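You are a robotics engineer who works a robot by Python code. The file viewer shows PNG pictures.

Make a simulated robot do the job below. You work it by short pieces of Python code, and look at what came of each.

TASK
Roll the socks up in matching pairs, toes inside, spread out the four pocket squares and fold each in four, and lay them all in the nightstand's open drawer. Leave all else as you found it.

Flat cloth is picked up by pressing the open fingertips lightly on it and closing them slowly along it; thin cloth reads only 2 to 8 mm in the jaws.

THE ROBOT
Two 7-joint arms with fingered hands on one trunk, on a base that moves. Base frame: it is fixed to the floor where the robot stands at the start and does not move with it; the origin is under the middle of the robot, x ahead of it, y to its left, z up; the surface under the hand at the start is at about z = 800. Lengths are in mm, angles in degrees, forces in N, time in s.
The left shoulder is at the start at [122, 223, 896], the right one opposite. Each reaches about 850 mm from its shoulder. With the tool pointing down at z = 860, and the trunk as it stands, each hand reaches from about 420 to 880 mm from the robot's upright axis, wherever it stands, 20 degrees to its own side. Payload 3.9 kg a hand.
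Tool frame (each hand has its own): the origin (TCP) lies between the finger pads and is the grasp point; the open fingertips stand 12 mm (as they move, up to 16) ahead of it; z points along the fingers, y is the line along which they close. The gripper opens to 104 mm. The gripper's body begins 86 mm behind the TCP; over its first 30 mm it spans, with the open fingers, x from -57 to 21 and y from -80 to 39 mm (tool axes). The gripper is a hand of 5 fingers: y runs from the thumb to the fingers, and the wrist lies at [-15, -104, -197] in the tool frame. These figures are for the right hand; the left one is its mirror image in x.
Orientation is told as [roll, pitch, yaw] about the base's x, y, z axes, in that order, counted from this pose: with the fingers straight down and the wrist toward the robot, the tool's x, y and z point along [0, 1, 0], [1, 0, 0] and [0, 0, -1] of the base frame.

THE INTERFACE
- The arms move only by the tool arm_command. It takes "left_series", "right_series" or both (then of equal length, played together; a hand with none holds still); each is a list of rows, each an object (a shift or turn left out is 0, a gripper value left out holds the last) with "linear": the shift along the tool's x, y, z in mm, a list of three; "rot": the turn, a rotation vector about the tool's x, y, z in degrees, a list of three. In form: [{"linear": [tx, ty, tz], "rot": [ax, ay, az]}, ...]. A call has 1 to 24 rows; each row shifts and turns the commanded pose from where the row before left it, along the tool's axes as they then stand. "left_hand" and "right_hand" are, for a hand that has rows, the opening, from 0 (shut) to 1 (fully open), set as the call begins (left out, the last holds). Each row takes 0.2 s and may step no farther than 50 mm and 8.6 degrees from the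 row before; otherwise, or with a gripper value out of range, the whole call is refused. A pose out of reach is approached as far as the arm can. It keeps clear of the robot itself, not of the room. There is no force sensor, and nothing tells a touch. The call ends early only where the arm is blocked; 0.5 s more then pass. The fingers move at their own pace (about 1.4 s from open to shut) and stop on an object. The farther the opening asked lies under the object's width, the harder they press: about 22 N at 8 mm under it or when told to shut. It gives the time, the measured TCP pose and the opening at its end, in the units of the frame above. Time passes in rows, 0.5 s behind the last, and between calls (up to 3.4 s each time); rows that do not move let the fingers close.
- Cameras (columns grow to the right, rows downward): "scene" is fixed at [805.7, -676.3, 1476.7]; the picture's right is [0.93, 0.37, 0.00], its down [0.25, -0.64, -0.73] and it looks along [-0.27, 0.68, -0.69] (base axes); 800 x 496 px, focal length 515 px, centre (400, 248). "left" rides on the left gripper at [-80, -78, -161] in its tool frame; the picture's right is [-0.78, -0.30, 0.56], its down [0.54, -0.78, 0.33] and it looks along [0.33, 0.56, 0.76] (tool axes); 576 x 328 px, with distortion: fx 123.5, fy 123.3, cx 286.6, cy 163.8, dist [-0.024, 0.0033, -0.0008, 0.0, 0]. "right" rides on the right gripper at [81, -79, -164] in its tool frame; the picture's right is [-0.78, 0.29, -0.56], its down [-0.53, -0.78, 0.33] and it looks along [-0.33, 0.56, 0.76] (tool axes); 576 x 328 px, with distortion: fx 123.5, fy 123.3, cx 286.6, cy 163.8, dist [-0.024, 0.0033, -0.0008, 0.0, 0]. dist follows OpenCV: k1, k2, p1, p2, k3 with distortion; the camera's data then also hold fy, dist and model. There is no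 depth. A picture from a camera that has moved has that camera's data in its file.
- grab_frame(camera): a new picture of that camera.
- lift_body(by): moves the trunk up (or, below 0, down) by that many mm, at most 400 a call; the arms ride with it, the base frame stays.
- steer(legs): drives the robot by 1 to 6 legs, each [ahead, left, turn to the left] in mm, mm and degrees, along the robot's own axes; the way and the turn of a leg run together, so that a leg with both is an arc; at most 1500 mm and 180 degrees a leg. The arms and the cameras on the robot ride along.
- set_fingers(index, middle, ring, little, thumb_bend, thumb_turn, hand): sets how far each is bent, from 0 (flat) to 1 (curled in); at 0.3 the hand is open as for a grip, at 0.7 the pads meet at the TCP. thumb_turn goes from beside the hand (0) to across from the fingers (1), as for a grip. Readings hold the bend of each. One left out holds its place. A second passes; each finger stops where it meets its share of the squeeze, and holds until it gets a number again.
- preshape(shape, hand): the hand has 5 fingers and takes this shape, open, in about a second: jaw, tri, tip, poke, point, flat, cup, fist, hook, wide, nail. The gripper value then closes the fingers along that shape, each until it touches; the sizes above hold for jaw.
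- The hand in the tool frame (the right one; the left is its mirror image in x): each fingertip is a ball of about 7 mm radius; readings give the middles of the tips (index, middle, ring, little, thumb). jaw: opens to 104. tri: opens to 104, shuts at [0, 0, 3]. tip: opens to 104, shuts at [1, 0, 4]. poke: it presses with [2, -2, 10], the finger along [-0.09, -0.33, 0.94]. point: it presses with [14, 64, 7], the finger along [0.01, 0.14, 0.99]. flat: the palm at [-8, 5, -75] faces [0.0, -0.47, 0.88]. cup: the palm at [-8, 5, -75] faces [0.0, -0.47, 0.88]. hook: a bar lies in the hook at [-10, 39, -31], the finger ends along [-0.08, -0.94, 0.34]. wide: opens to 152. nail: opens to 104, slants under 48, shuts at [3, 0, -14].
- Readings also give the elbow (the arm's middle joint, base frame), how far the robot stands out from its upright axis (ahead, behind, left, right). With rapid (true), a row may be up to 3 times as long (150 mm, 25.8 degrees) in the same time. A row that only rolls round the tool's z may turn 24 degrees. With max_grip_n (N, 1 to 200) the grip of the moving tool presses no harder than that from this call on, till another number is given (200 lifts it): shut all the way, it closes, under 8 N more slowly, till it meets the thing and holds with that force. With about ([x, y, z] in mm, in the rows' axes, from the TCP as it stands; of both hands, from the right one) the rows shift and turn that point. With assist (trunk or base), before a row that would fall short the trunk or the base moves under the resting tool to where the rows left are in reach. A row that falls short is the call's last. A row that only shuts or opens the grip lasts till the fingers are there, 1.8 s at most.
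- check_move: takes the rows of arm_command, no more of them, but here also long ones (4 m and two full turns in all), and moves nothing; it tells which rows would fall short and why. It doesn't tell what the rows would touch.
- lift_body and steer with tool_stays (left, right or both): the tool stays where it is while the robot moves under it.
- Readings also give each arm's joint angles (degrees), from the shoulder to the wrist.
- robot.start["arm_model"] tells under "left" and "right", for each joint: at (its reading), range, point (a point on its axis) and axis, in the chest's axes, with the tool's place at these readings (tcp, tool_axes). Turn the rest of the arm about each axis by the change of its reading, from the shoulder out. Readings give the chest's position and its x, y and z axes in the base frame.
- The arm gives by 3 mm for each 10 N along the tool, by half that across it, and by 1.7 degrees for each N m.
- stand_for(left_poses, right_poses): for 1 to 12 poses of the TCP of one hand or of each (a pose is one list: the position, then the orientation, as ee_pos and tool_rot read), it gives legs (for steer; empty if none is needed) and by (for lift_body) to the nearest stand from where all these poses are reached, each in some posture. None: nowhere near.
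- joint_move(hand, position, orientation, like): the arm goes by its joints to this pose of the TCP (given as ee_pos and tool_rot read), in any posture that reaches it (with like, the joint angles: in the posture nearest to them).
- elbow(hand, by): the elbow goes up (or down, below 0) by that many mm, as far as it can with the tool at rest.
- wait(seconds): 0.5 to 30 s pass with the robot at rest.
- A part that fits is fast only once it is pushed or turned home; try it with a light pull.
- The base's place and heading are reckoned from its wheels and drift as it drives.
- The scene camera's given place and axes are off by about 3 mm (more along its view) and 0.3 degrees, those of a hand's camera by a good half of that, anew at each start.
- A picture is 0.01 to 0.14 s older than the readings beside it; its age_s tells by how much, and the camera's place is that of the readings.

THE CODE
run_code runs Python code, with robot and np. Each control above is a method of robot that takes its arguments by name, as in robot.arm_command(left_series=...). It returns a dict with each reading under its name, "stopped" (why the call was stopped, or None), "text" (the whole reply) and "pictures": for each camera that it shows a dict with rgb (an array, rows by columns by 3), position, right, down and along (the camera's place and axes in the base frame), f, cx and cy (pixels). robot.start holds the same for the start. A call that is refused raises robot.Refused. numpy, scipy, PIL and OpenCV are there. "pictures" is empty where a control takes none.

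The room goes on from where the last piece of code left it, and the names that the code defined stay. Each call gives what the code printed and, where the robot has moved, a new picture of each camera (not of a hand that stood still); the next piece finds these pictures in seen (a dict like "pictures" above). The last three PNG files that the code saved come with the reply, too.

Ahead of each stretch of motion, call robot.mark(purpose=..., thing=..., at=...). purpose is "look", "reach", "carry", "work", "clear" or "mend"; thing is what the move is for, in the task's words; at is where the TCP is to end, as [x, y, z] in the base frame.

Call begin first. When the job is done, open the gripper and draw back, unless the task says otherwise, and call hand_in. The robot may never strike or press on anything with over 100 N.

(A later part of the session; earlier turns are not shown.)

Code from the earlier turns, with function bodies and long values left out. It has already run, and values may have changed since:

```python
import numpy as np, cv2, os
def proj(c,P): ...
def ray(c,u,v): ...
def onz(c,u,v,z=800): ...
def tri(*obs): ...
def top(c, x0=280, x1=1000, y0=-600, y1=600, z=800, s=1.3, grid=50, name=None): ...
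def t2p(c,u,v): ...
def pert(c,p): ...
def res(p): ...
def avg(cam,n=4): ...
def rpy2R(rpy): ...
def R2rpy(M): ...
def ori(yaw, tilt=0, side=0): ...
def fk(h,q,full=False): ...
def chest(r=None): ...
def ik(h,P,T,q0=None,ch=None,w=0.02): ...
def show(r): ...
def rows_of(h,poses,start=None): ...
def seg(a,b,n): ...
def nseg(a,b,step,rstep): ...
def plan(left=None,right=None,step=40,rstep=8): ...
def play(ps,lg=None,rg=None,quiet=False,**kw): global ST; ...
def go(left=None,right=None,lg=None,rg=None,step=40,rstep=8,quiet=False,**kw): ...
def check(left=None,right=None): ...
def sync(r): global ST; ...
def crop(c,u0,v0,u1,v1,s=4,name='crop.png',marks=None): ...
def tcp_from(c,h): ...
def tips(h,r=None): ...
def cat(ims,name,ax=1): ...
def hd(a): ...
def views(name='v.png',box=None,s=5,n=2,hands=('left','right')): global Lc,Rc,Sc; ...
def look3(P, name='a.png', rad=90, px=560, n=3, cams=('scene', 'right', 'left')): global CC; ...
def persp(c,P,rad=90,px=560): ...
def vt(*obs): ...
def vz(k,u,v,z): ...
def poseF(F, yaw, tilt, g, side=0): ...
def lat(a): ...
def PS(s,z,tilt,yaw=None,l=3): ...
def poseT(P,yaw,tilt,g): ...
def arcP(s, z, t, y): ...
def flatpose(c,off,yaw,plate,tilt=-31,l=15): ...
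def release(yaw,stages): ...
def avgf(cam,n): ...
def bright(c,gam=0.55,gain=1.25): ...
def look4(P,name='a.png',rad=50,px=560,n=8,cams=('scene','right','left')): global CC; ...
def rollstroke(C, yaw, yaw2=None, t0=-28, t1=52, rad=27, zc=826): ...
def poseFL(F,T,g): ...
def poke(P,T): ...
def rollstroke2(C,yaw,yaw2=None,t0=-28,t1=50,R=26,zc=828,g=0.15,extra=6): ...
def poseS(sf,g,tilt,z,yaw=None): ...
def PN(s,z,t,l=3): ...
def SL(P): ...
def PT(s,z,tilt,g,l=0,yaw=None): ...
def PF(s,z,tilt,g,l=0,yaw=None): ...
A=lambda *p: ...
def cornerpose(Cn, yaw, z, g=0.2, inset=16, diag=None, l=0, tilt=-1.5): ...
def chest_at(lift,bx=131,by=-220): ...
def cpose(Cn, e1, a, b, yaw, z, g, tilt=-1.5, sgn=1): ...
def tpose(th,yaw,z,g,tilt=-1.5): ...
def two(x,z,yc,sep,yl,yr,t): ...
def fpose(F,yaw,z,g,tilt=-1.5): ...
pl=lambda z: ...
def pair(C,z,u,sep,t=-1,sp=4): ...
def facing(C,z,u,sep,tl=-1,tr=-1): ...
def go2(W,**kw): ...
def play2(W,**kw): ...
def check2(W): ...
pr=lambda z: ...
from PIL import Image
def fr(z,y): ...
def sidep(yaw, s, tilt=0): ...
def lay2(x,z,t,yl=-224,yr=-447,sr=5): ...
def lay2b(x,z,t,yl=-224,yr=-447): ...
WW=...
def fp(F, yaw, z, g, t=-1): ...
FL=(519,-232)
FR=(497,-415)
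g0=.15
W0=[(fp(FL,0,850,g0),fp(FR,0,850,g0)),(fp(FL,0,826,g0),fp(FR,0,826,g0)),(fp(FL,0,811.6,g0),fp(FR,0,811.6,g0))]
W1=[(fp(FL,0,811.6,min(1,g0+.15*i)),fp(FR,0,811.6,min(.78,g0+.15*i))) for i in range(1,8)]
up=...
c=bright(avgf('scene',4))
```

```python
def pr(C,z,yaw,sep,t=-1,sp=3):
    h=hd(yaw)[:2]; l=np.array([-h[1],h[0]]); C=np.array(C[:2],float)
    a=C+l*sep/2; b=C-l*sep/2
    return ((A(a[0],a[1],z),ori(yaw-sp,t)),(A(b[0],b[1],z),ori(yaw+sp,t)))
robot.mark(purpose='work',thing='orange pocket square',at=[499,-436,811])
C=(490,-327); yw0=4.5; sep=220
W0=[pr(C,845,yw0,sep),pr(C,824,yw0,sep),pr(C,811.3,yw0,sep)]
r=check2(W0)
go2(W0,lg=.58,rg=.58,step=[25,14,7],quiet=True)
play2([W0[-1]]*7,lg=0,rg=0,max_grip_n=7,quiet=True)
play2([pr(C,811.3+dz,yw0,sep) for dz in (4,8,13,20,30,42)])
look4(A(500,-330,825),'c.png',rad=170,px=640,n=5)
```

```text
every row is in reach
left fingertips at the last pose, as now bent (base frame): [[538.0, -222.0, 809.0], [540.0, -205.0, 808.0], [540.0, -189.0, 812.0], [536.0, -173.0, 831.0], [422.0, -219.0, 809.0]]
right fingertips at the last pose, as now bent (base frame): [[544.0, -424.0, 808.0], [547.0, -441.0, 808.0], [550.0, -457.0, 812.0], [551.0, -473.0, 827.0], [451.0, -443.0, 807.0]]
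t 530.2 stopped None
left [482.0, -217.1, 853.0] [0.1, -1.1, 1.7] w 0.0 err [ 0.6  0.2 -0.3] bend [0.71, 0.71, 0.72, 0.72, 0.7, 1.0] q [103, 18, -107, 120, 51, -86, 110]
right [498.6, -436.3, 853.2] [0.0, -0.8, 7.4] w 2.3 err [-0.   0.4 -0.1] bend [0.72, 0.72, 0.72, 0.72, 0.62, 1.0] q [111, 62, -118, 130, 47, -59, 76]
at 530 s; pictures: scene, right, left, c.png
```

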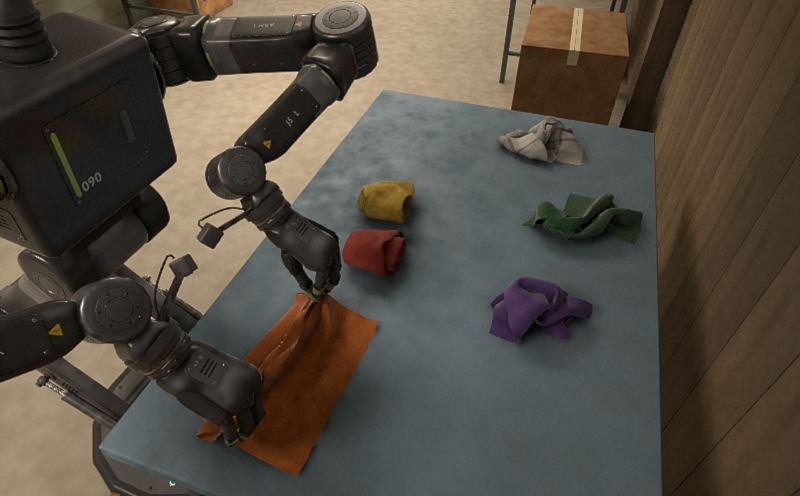

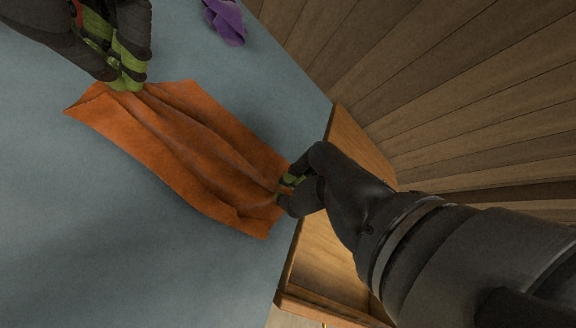

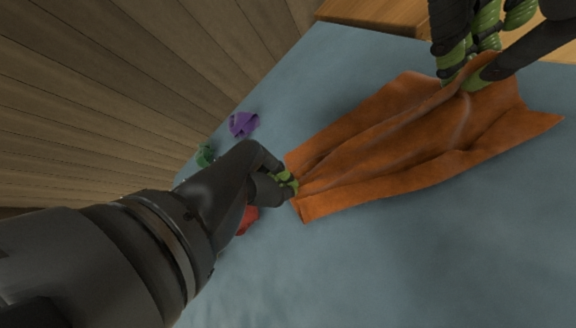

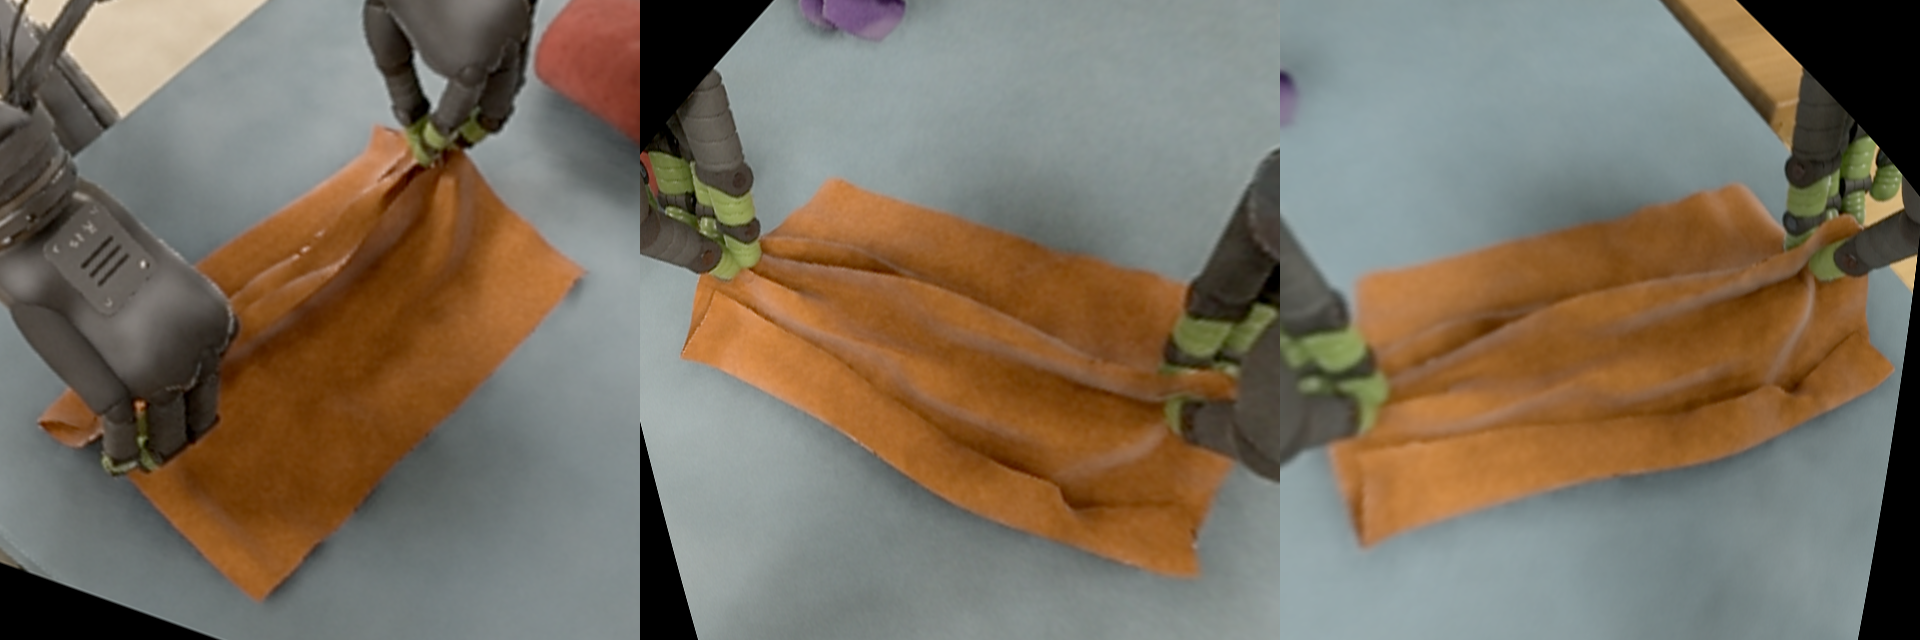

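```python
robot.mark(purpose='work',thing='orange pocket square',at=[690,-442,975])
WW=[pr((505,-328),915,4,222),pr((570,-330),970,2,222,-5),pr((690,-331),975,0,222,-12)]
r=check2(WW)
go2(WW,step=[20,24,24])
robot.wait(seconds=0.5)
look4(A(690,-330,900),'c.png',rad=170,px=640,n=5)
```

```text
every row is in reach
left fingertips at the last pose, as now bent (base frame): [[691.0, -226.0, 972.0], [693.0, -208.0, 971.0], [691.0, -193.0, 975.0], [691.0, -177.0, 988.0], [684.0, -219.0, 970.0]]
right fingertips at the last pose, as now bent (base frame): [[687.0, -437.0, 972.0], [688.0, -453.0, 971.0], [692.0, -469.0, 974.0], [692.0, -483.0, 987.0], [675.0, -442.0, 970.0]]
t 533.7 stopped None
left [690.1, -219.8, 975.1] [0.1, -12.0, -3.0] w 0.0 err [0.1 0.2 0.1] bend [0.71, 0.71, 0.72, 0.72, 0.7, 1.0] q [109, 16, -100, 84, 56, -67, 76]
right [689.9, -441.7, 975.7] [-0.2, -12.1, 3.0] w 2.3 err [-0.1  0.3  0.7] bend [0.72, 0.72, 0.72, 0.72, 0.62, 1.0] q [117, 46, -110, 96, 62, -52, 61]
at 536 s; pictures: scene, right, left, c.png
```

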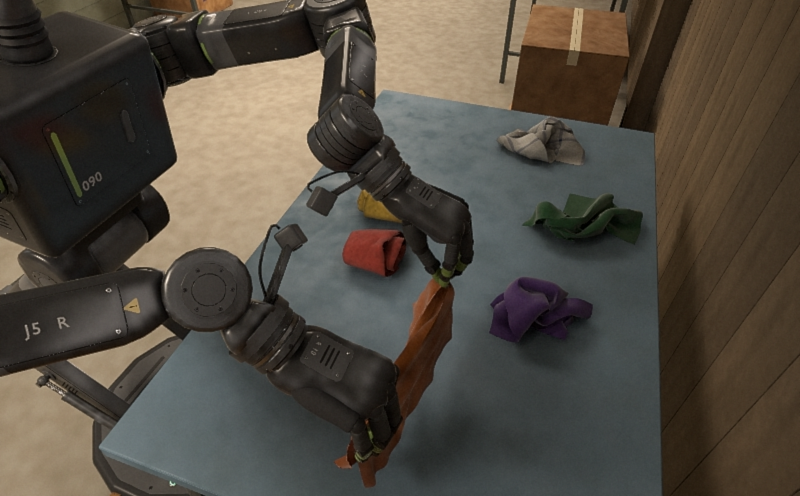

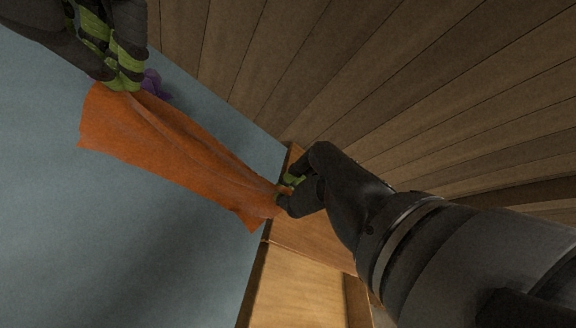

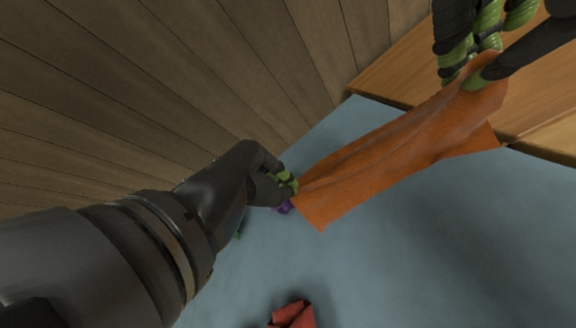

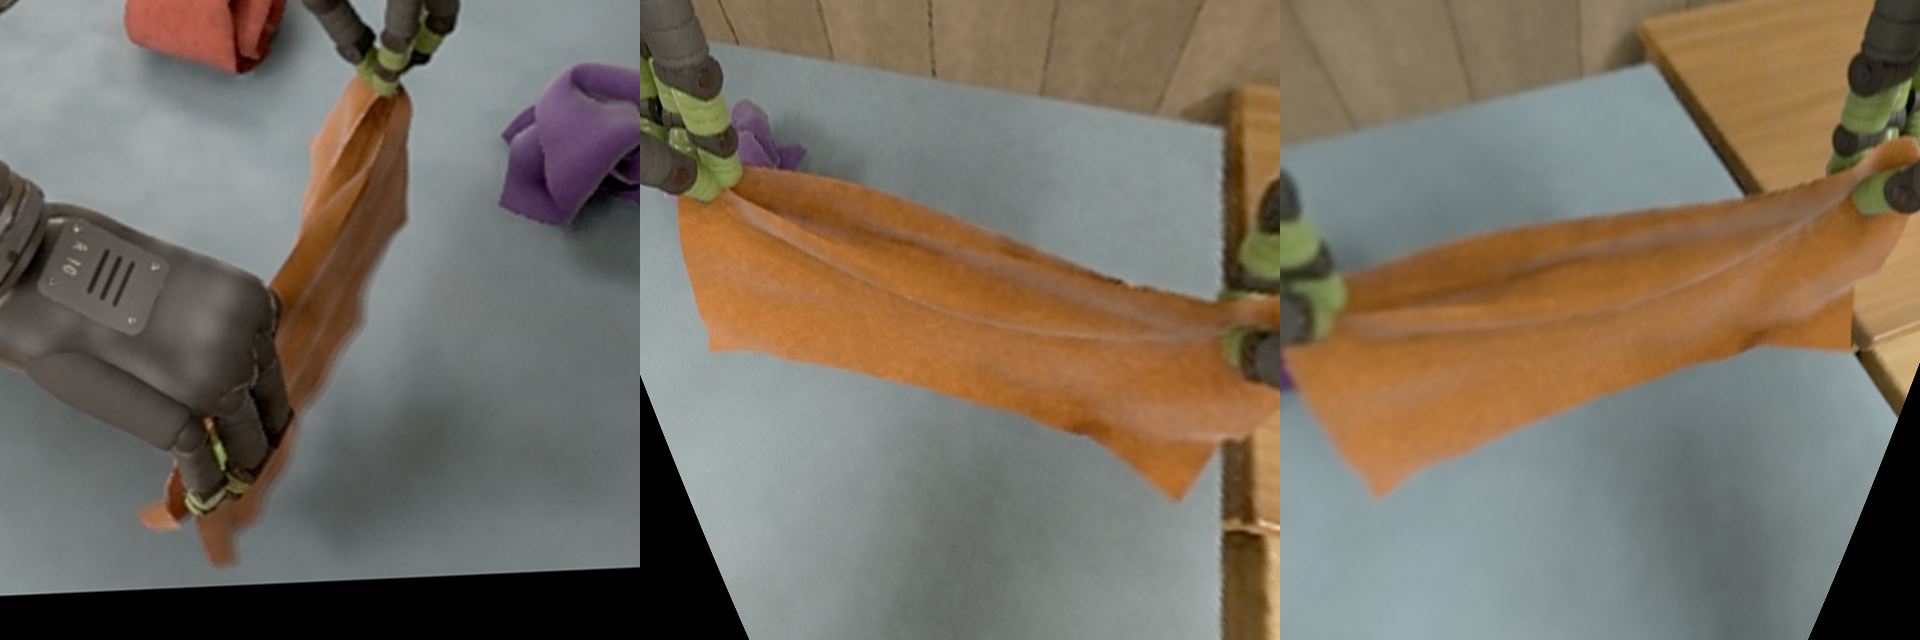

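```python
print('near L',vt(('right',712,350),('left',1380,497)))
print('near R',vt(('right',1180,500),('left',1850,348),('scene',142,517)))
for z in (880,865,850,835): print(z,np.round(vz('scene',225,565,z)),np.round(vz('scene',405,220,z)))
look4(A(685,-440,890),'a.png',rad=90,px=520,n=6)
```

```text
near L (array([ 638.1, -206.6,  889.6]), [0.4, 0.4])
near R (array([ 638.7, -457.6,  882.4]), [1.8, 1.6, 0.6])
880 [ 687. -468.  880.] [ 711. -238.  880.]
865 [ 684. -462.  865.] [ 708. -226.  865.]
850 [ 681. -457.  850.] [ 706. -215.  850.]
835 [ 678. -452.  835.] [ 704. -204.  835.]
at 536 s; pictures: a.png
```

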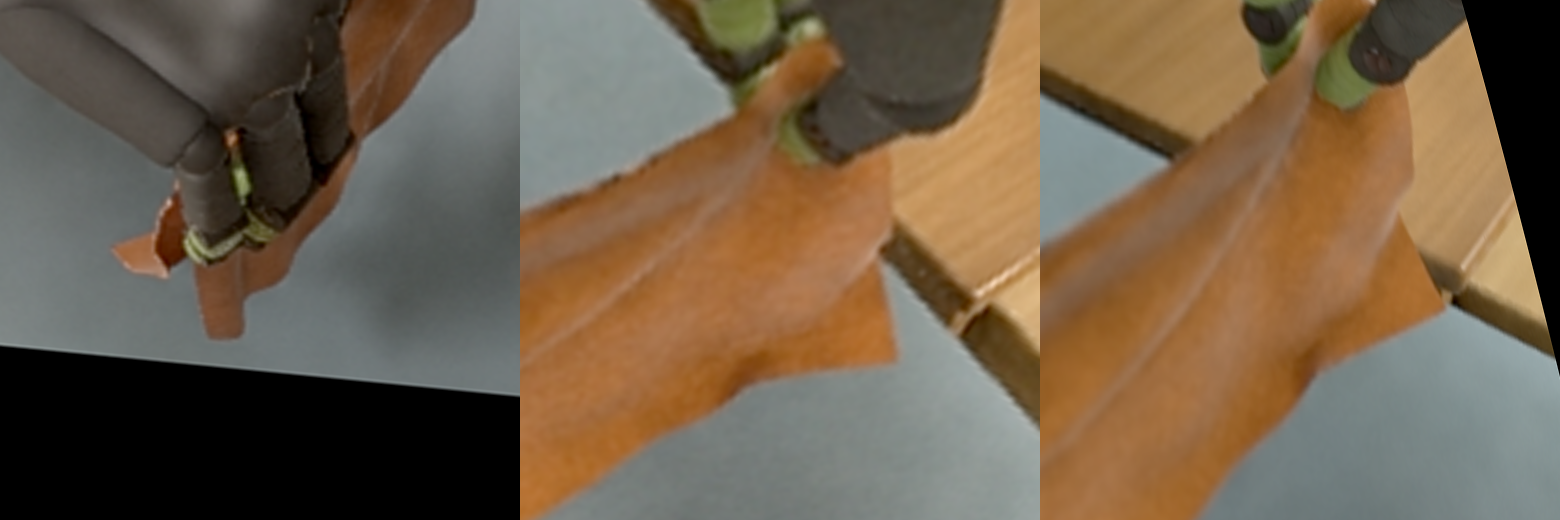

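```python
robot.mark(purpose='work',thing='orange pocket square',at=[680,-446,826])
yc=-335
WW=[pr((600,-333),975,0,222,-6),pr((505,yc),965,0,222,-2),pr((500,yc),945,0,222,-1),pr((515,yc),922,0,222,0),pr((585,yc),905,0,222,0),pr((635,yc),866,0,222,0),pr((680,yc),826,0,222,0)]
r=check2(WW)
go2(WW,step=[28,20,8,10,16,16,14])
c=bright(avgf('scene',4))
top(c,420,780,-520,-150,z=804,s=2.2,grid=20,name='b.png')
look4(A(610,-335,815),'c.png',rad=170,px=640,n=5)
```

```text
every row is in reach
left fingertips at the last pose, as now bent (base frame): [[680.0, -230.0, 822.0], [682.0, -212.0, 821.0], [681.0, -197.0, 826.0], [684.0, -181.0, 838.0], [674.0, -224.0, 823.0]]
right fingertips at the last pose, as now bent (base frame): [[677.0, -441.0, 824.0], [678.0, -457.0, 823.0], [681.0, -474.0, 825.0], [684.0, -488.0, 838.0], [664.0, -447.0, 824.0]]
t 543.8 stopped None
left [680.5, -223.2, 825.8] [-0.2, 0.0, -2.7] w 0.0 err [ 0.5  0.8 -0.2] bend [0.71, 0.71, 0.72, 0.72, 0.7, 1.0] q [96, 12, -105, 75, 57, -60, 74]
right [681.0, -445.9, 825.5] [0.0, 0.1, 2.9] w 2.3 err [ 1.   0.1 -0.5] bend [0.72, 0.72, 0.72, 0.72, 0.62, 1.0] q [104, 41, -116, 87, 64, -45, 59]
at 544 s; pictures: scene, right, left, b.png, c.png
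```

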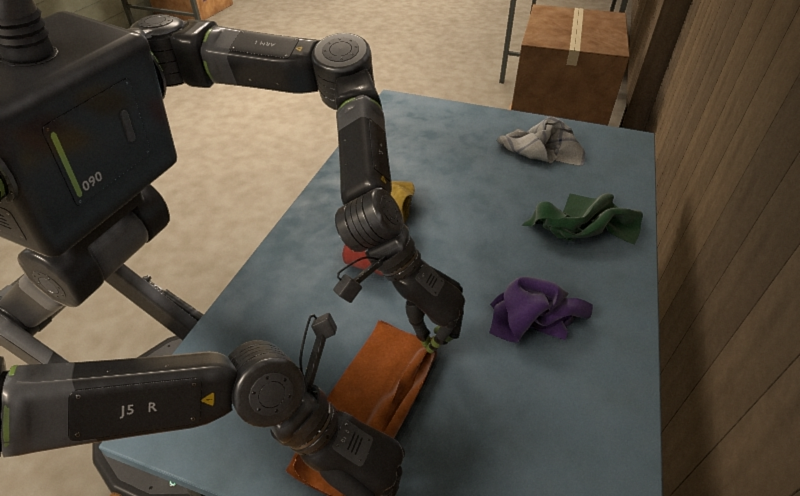

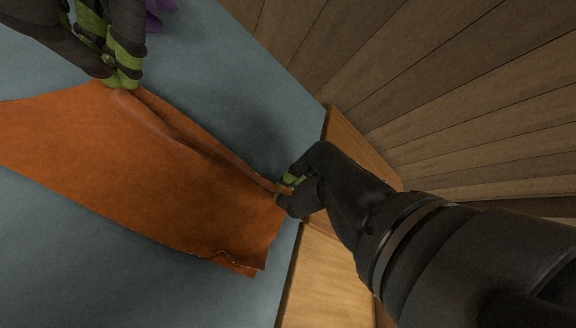

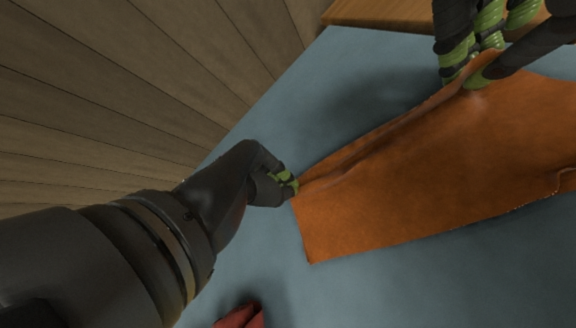

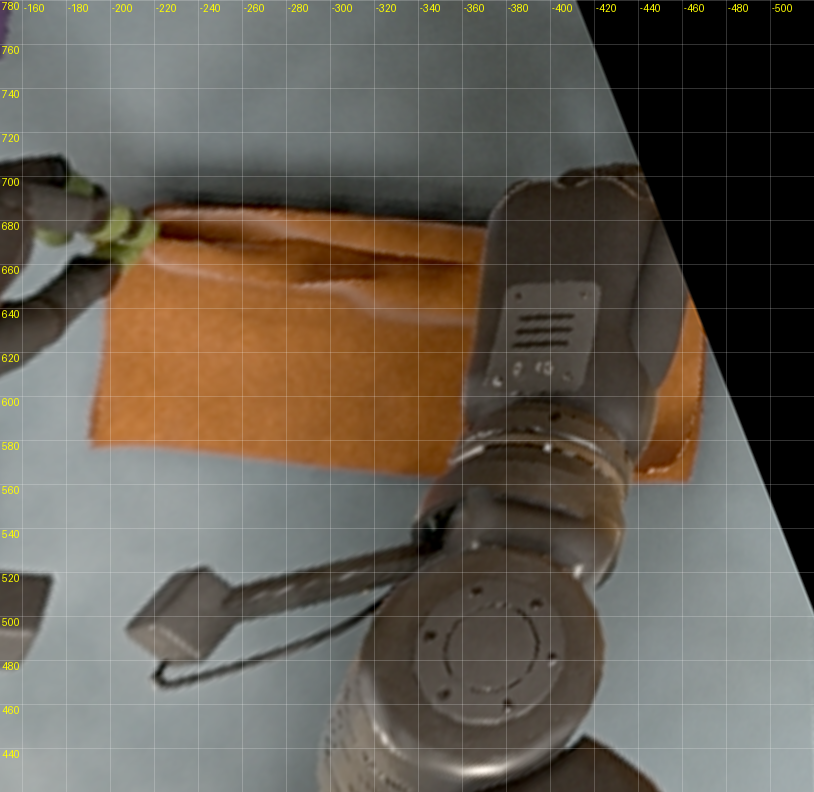

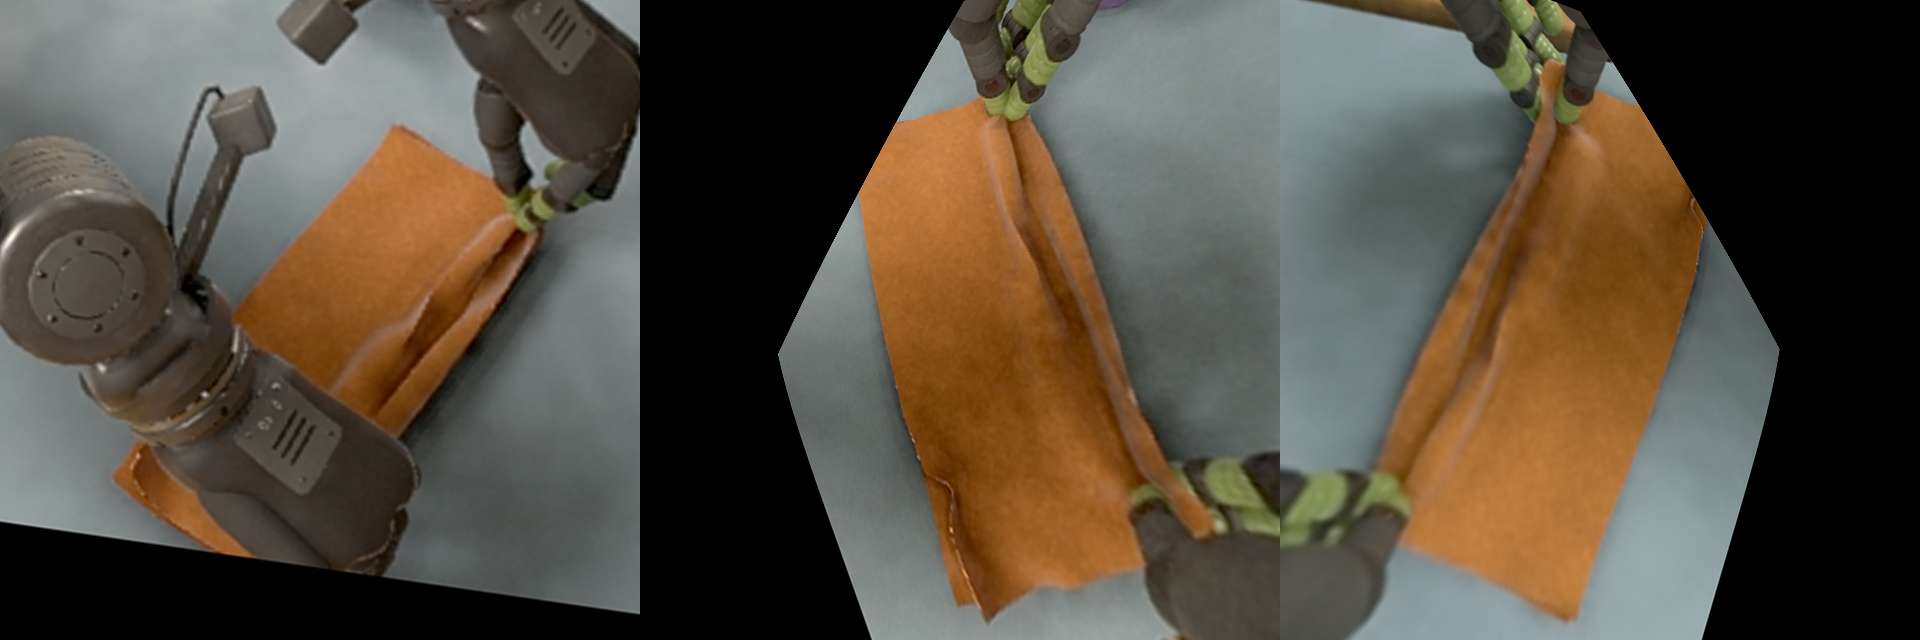

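```python
robot.mark(purpose='clear',thing='orange pocket square',at=[680,-450,910])
WW=[pr((680+dx,yc),826+dz,0,222,0) for dx,dz in ((2,0),(5,1),(9,5),(12,13),(13,26),(10,45))]
play2(WW,lg=.3,rg=.3,quiet=True)
WW=[((A(620,-240,905),ori(-50,-1)),(A(690,-440,915),ori(50,-1)))]
r=check2(WW)
go2(WW,lg=.58,rg=.58)
def tops(x0,x1,y0,y1,z=806,s=2.0,cams=('scene','right','left'),name='b.png',n=6):
    ims=[]
    for k in cams:
        top(bright(avgf(k,n)),x0,x1,y0,y1,z=z,s=s,grid=20,name='_t.png'); ims.append(np.array(Image.open('_t.png').convert('RGB')))
    import os; os.remove('_t.png')
    Image.fromarray(np.concatenate(ims,axis=0)).save(name)
tops(530,750,-510,-160,s=2.4)
```

```text
every row is in reach
left fingertips at the last pose, as now bent (base frame): [[630.0, -261.0, 902.0], [642.0, -249.0, 902.0], [656.0, -241.0, 905.0], [668.0, -231.0, 918.0], [604.0, -221.0, 902.0]]
right fingertips at the last pose, as now bent (base frame): [[700.0, -419.0, 911.0], [713.0, -429.0, 911.0], [726.0, -440.0, 916.0], [738.0, -448.0, 929.0], [675.0, -458.0, 912.0]]
t 547.9 stopped None
left [618.9, -240.3, 904.3] [0.1, -1.1, -49.9] w 59.1 err [-1.1 -0.3 -0.7] bend [0.47, 0.47, 0.47, 0.47, 0.47, 1.0] q [101, 23, -97, 87, 83, -48, 18]
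right [690.7, -439.4, 914.7] [0.1, -1.1, 50.1] w 58.7 err [ 0.7  0.6 -0.3] bend [0.47, 0.47, 0.47, 0.47, 0.49, 1.0] q [101, 42, -97, 69, 112, -54, -30]
at 548 s; pictures: scene, right, left, b.png
```

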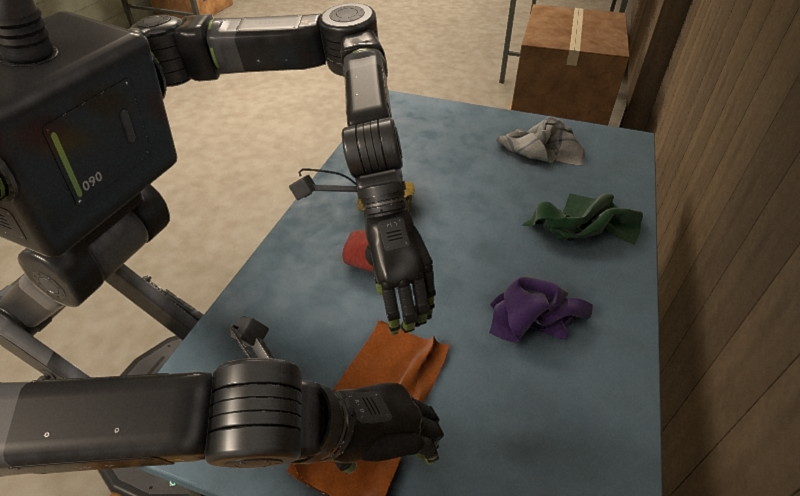

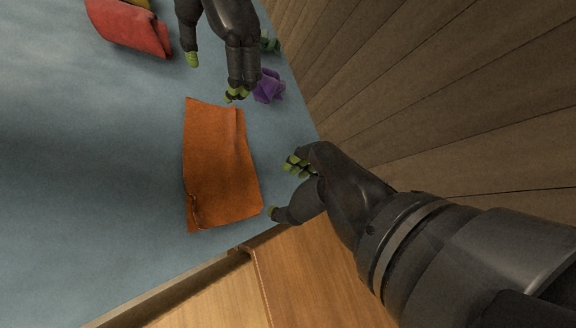

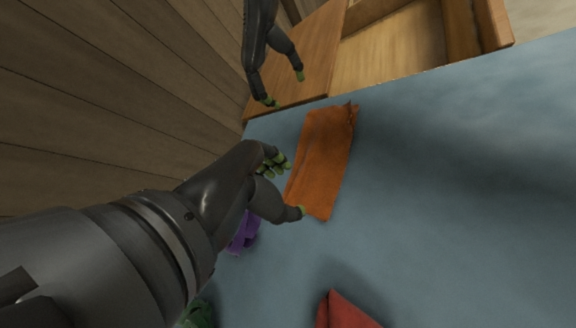

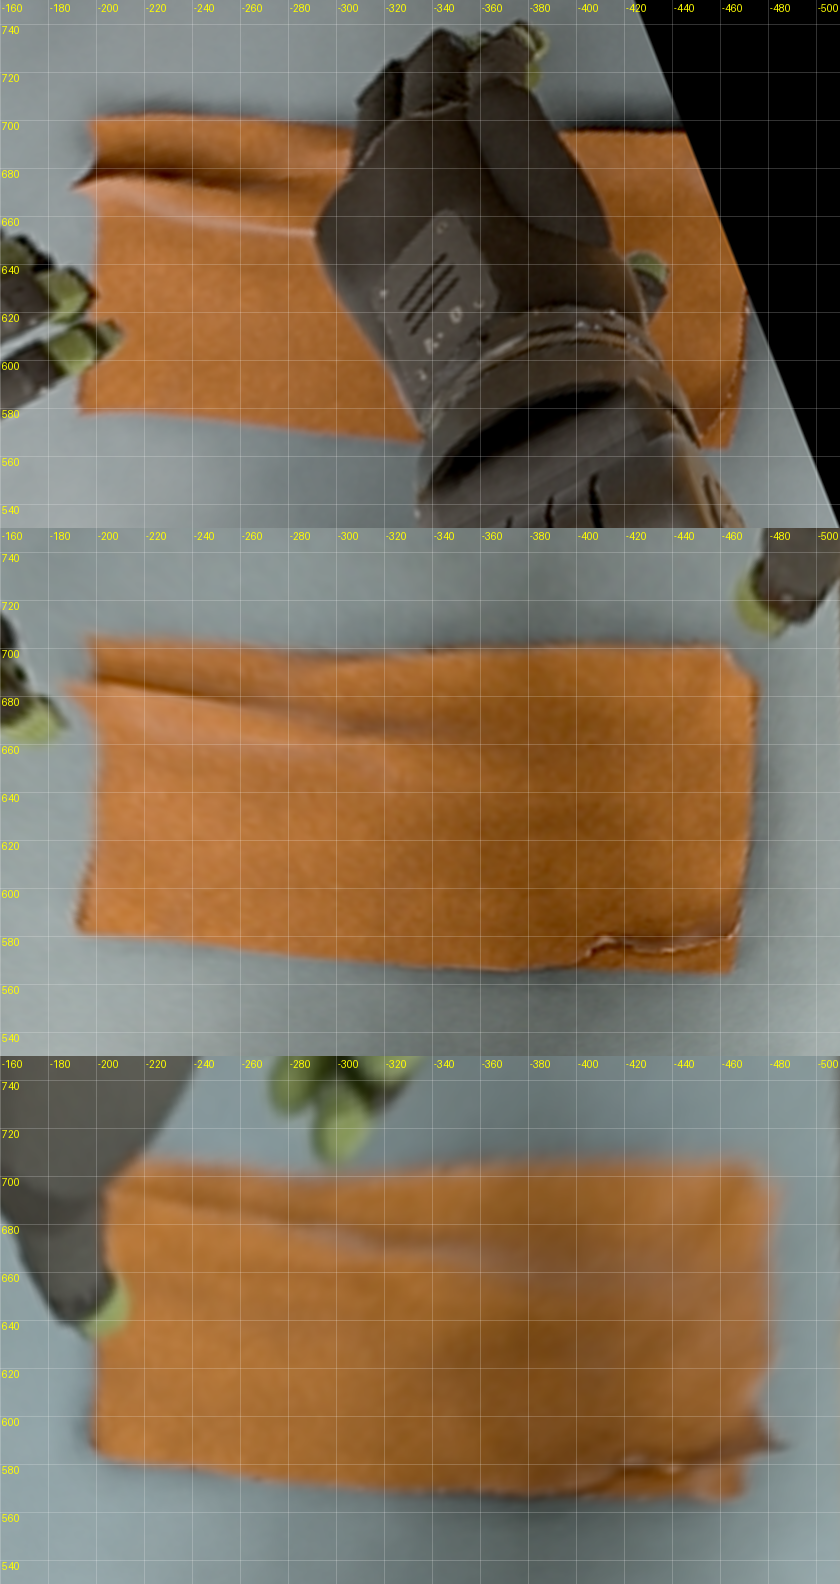

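```python
robot.mark(purpose='reach',thing='orange pocket square',at=[684,-332,811])
r=robot.steer(legs=[[72,0,0]]); sync(r); print(r['robot x, y, heading'],r['stopped'],r['left_ee_pos'],r['right_ee_pos'],r['t'])
def fc(C,z,yaw,sep,tl=-1,tr=-1):
    # facing hands; yaw = heading of the line from the left (near) to the right (far) hand
    h=hd(yaw)[:2]; C=np.array(C[:2],float); a=C-h*sep/2; b=C+h*sep/2
    return ((A(a[0],a[1],z),ori(yaw-90,tl)),(A(b[0],b[1],z),ori(yaw+90,tr)))
tops(530,750,-510,-160,s=2.4,cams=('right','left'))
C=(639,-332)
W0=[((A(600,-290,880),ori(-85,-1)),(A(705,-375,885),ori(85,-1))),fc(C,845,-1,92),fc(C,824,-1,92),fc(C,811.3,-1,92)]
r=check2(W0+[fc(C,965,-1,92),fc((600,-290),930,0,92),fc((600,-475),826,0,92)])
```

```text
[125.3, -219.3, -0.2] None [688.7, -240.0, 904.9] [760.0, -439.8, 915.6] 549.6
every row is in reach
left fingertips at the last pose, as now bent (base frame): [[549.0, -512.0, 823.0], [566.0, -512.0, 823.0], [582.0, -513.0, 827.0], [597.0, -514.0, 839.0], [555.0, -437.0, 823.0]]
right fingertips at the last pose, as now bent (base frame): [[641.0, -438.0, 822.0], [658.0, -438.0, 822.0], [675.0, -437.0, 826.0], [690.0, -435.0, 838.0], [647.0, -513.0, 822.0]]
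at 550 s; pictures: scene, right, left, b.png
```

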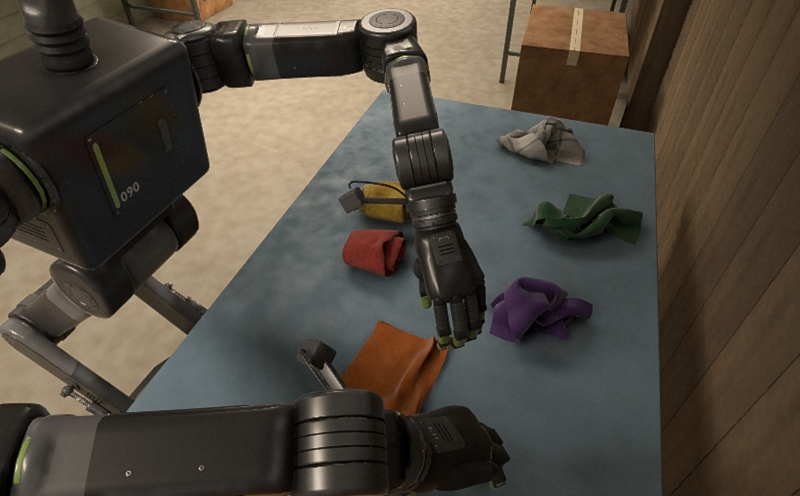

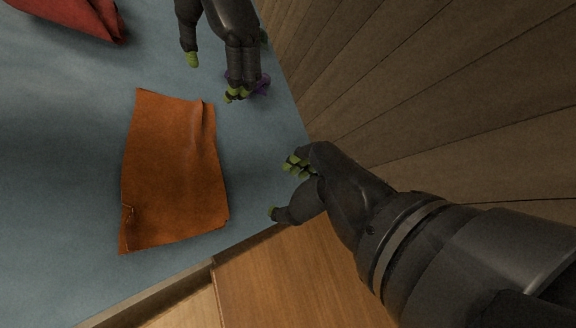

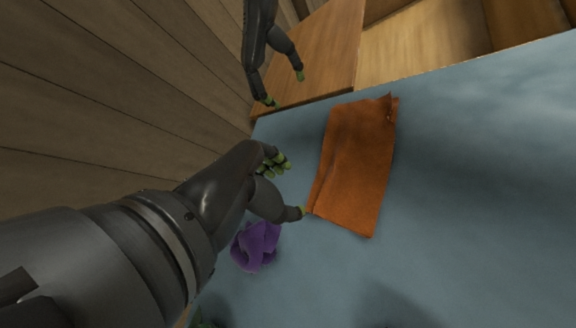

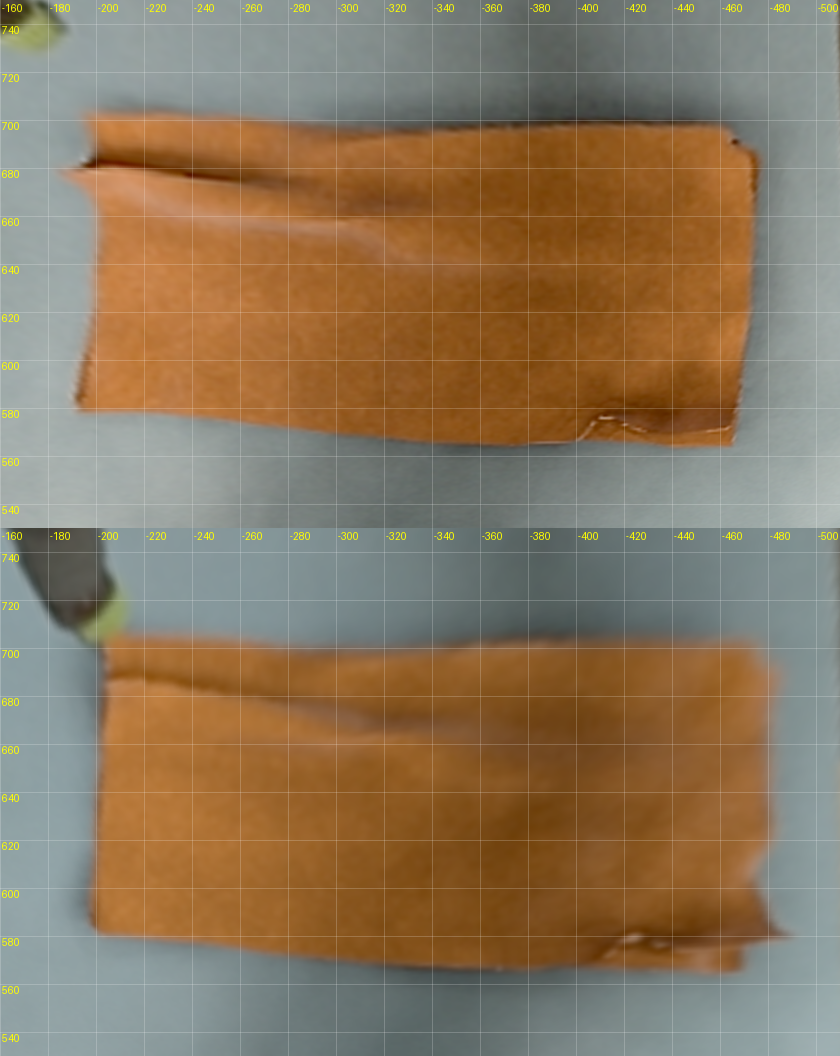

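```python
robot.mark(purpose='work',thing='orange pocket square',at=[680,-334,811])
C=(635,-332); yw0=-2; sep=90
W0=[((A(600,-290,880),ori(-85,-1)),(A(705,-375,885),ori(85,-1))),fc(C,845,yw0,sep),fc(C,824,yw0,sep),fc(C,811.3,yw0,sep)]
go2(W0,lg=.58,rg=.58,step=[36,25,14,7],quiet=True)
play2([W0[-1]]*7,lg=0,rg=0,max_grip_n=7,quiet=True)
play2([fc(C,811.3+dz,yw0,sep) for dz in (4,8,13,20,30,42)])
look4(A(630,-332,825),'c.png',rad=130,px=640,n=5)
```

```text
t 556.1 stopped None
left [590.4, -330.1, 853.2] [0.1, -1.2, -92.0] w 0.0 err [ 0.4  0.3 -0.1] bend [0.7, 0.71, 0.71, 0.72, 0.7, 1.0] q [90, 13, -91, 84, 101, -52, -27]
right [680.1, -333.3, 852.7] [0.1, -1.2, 87.8] w 0.0 err [ 0.1  0.3 -0.6] bend [0.7, 0.71, 0.72, 0.72, 0.68, 1.0] q [91, 36, -91, 75, 119, -62, -58]
at 556 s; pictures: scene, right, left, c.png
```

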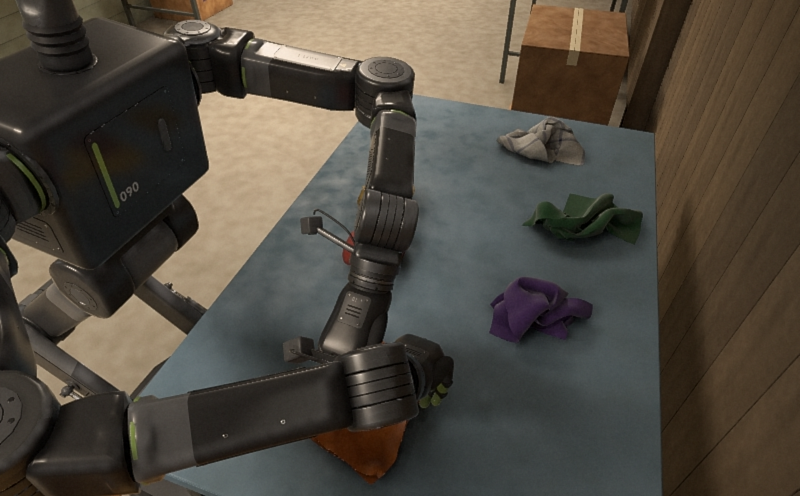

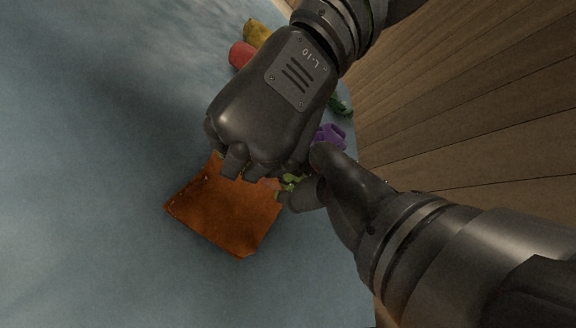

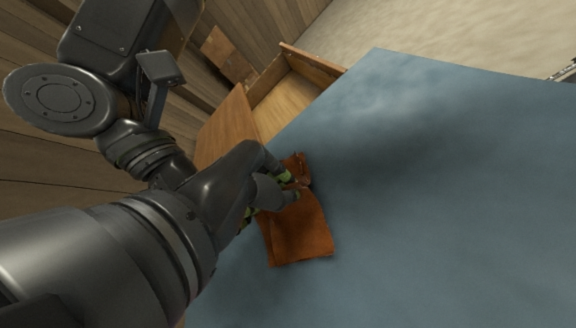

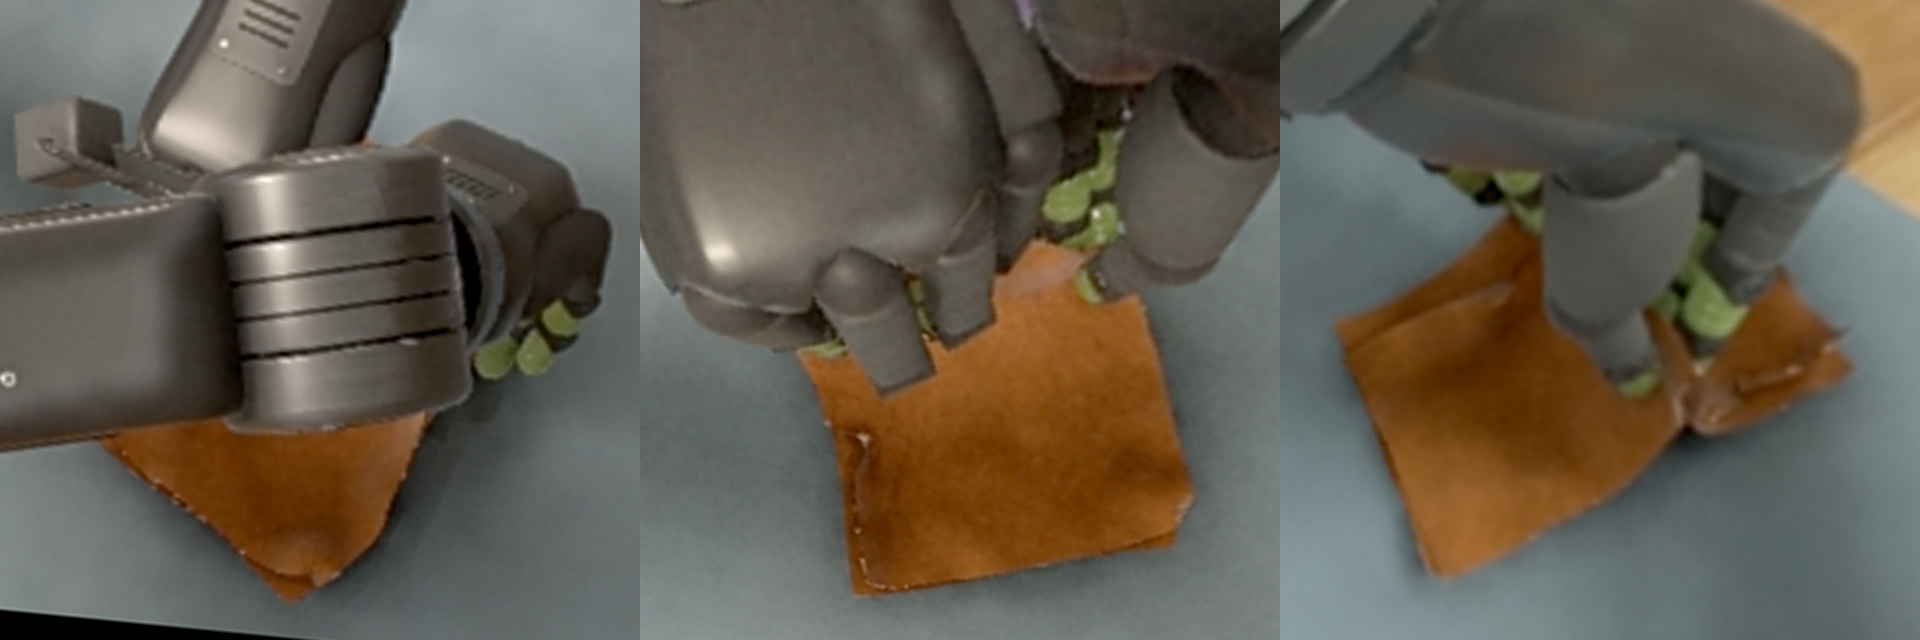

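```python
robot.mark(purpose='work',thing='orange pocket square',at=[665,-270,945])
WW=[fc((632,-325),905,-1,90),fc((625,-300),940,0,90),fc((620,-270),945,0,90)]
go2(WW,step=[16,14,12])
robot.wait(seconds=0.5)
look4(A(620,-275,880),'c.png',rad=120,px=640,n=5)
```

```text
t 559.1 stopped None
left [575.1, -269.3, 945.1] [0.1, -1.1, -90.1] w 0.0 err [0.1 0.7 0.1] bend [0.7, 0.71, 0.71, 0.72, 0.7, 1.0] q [98, 24, -86, 95, 106, -59, -22]
right [664.5, -269.1, 944.8] [0.0, -1.0, 89.8] w 0.0 err [-0.5  0.9 -0.2] bend [0.7, 0.71, 0.72, 0.72, 0.7, 1.0] q [101, 30, -91, 78, 121, -65, -47]
at 562 s; pictures: scene, right, left, c.png
```

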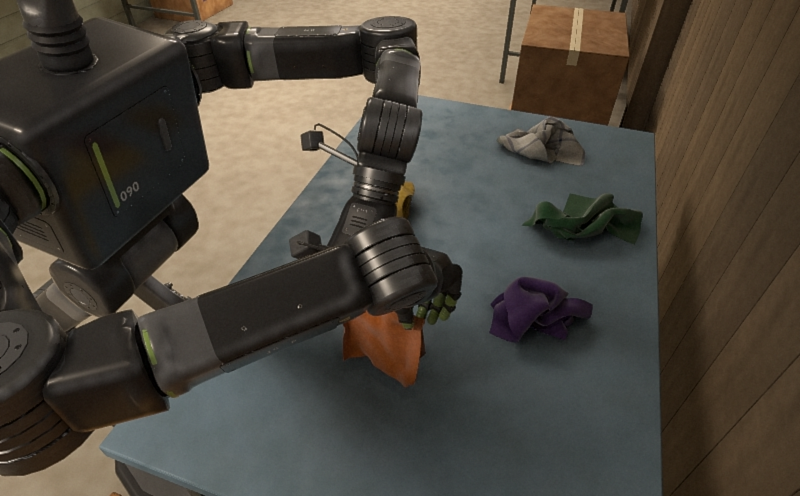

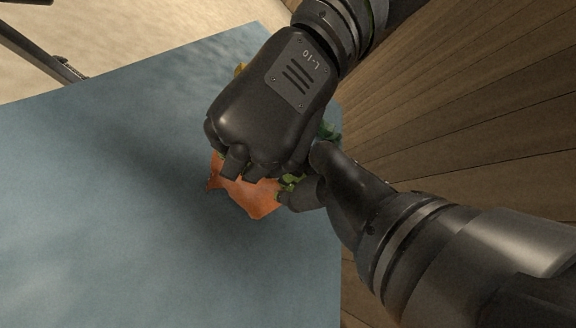

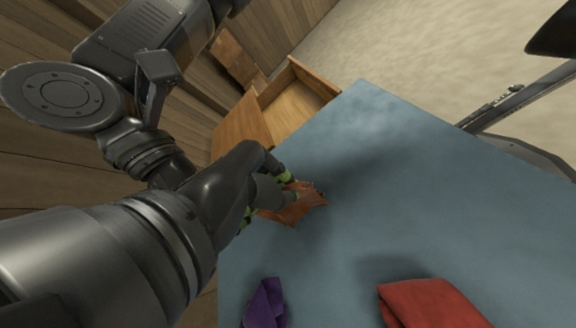

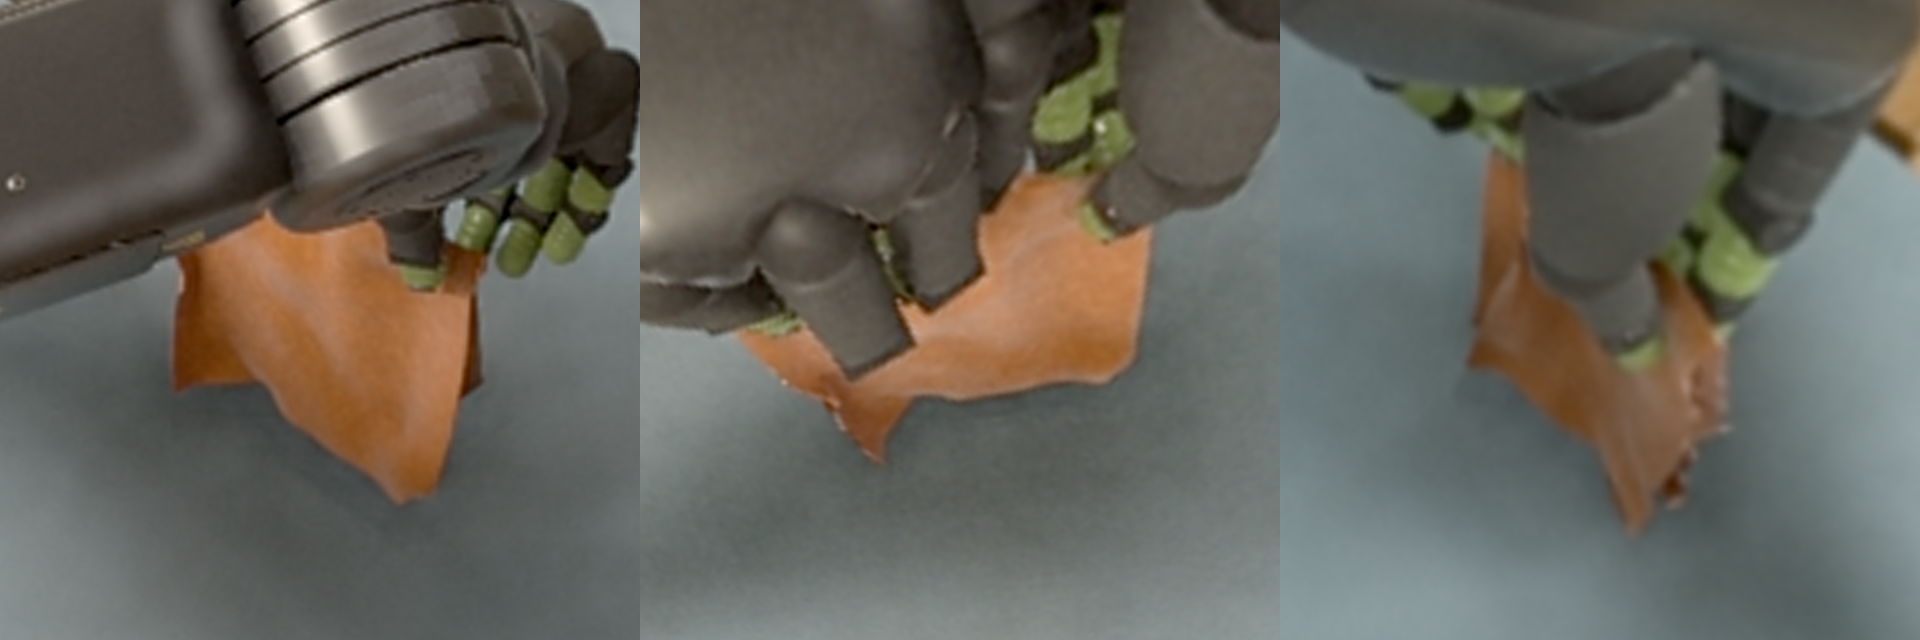

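```python
print('-y half far corner',vt(('scene',432,492),('right',1130,362)), vt(('scene',402,502),('right',1105,382)))
print('-y half near corner',vt(('scene',176,390),('right',880,460)))
print('-y half mid',vt(('scene',262,385),('right',915,397)))
print('+y half far corner',vt(('scene',481,385),('left',1470,366)))
print('near corners',vt(('scene',176,390),('left',1680,503)),vt(('scene',176,390),('left',1636,532)))
for z in (850,835,820): print(z,np.round(vz('left',1636,532,z)),np.round(vz('left',1470,366,z)))
```

```text
-y half far corner (array([ 680.9, -311.4,  851. ]), [1.7, 1.7]) (array([ 670.5, -313.2,  840. ]), [1.2, 1.2])
-y half near corner (array([ 570.4, -302. ,  838.8]), [0.1, 0.1])
-y half mid (array([ 595.7, -280.7,  828.8]), [1.5, 1.5])
+y half far corner (array([ 671.4, -234.8,  814.3]), [2.0, 2.0])
near corners (array([ 561.2, -280. ,  805.3]), [3.9, 3.9]) (array([ 560.2, -265.3,  788.1]), [11.0, 11.0])
850 [ 555. -245.  850.] [ 648. -230.  850.]
835 [ 558. -248.  835.] [ 657. -233.  835.]
820 [ 562. -252.  820.] [ 666. -235.  820.]
at 562 s; pictures: none, as the robot has not moved
```

```python
robot.mark(purpose='work',thing='orange pocket square',at=[557,-215,827])
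def fl(x,y,z,t): return fc((x,y),z,0,90,-t,t)
WW=[fl(590,-380,960,0),fl(525,-530,960,0),fl(512,-572,940,3),fl(512,-570,905,8),fl(512,-500,898,14),fl(512,-450,868,20),fl(512,-400,838,25),fl(512,-340,829,25),fl(512,-215,827,25)]
r=check2(WW)
```

```text
left hand would fall short: row 3 (row 3: joint 2 at its end (1 is at the shoulder); short by 13.0 mm and 1.0 degrees; another posture of the arm reaches the last pose; with assist the robot looks for a place from which the rows are in reach)
left fingertips at the last pose, as now bent (base frame): [[462.0, -217.0, 824.0], [479.0, -218.0, 824.0], [496.0, -216.0, 827.0], [510.0, -211.0, 839.0], [469.0, -203.0, 818.0]]
right fingertips at the last pose, as now bent (base frame): [[550.0, -216.0, 822.0], [568.0, -215.0, 821.0], [585.0, -216.0, 827.0], [600.0, -209.0, 837.0], [557.0, -229.0, 829.0]]
at 562 s; pictures: scene
```

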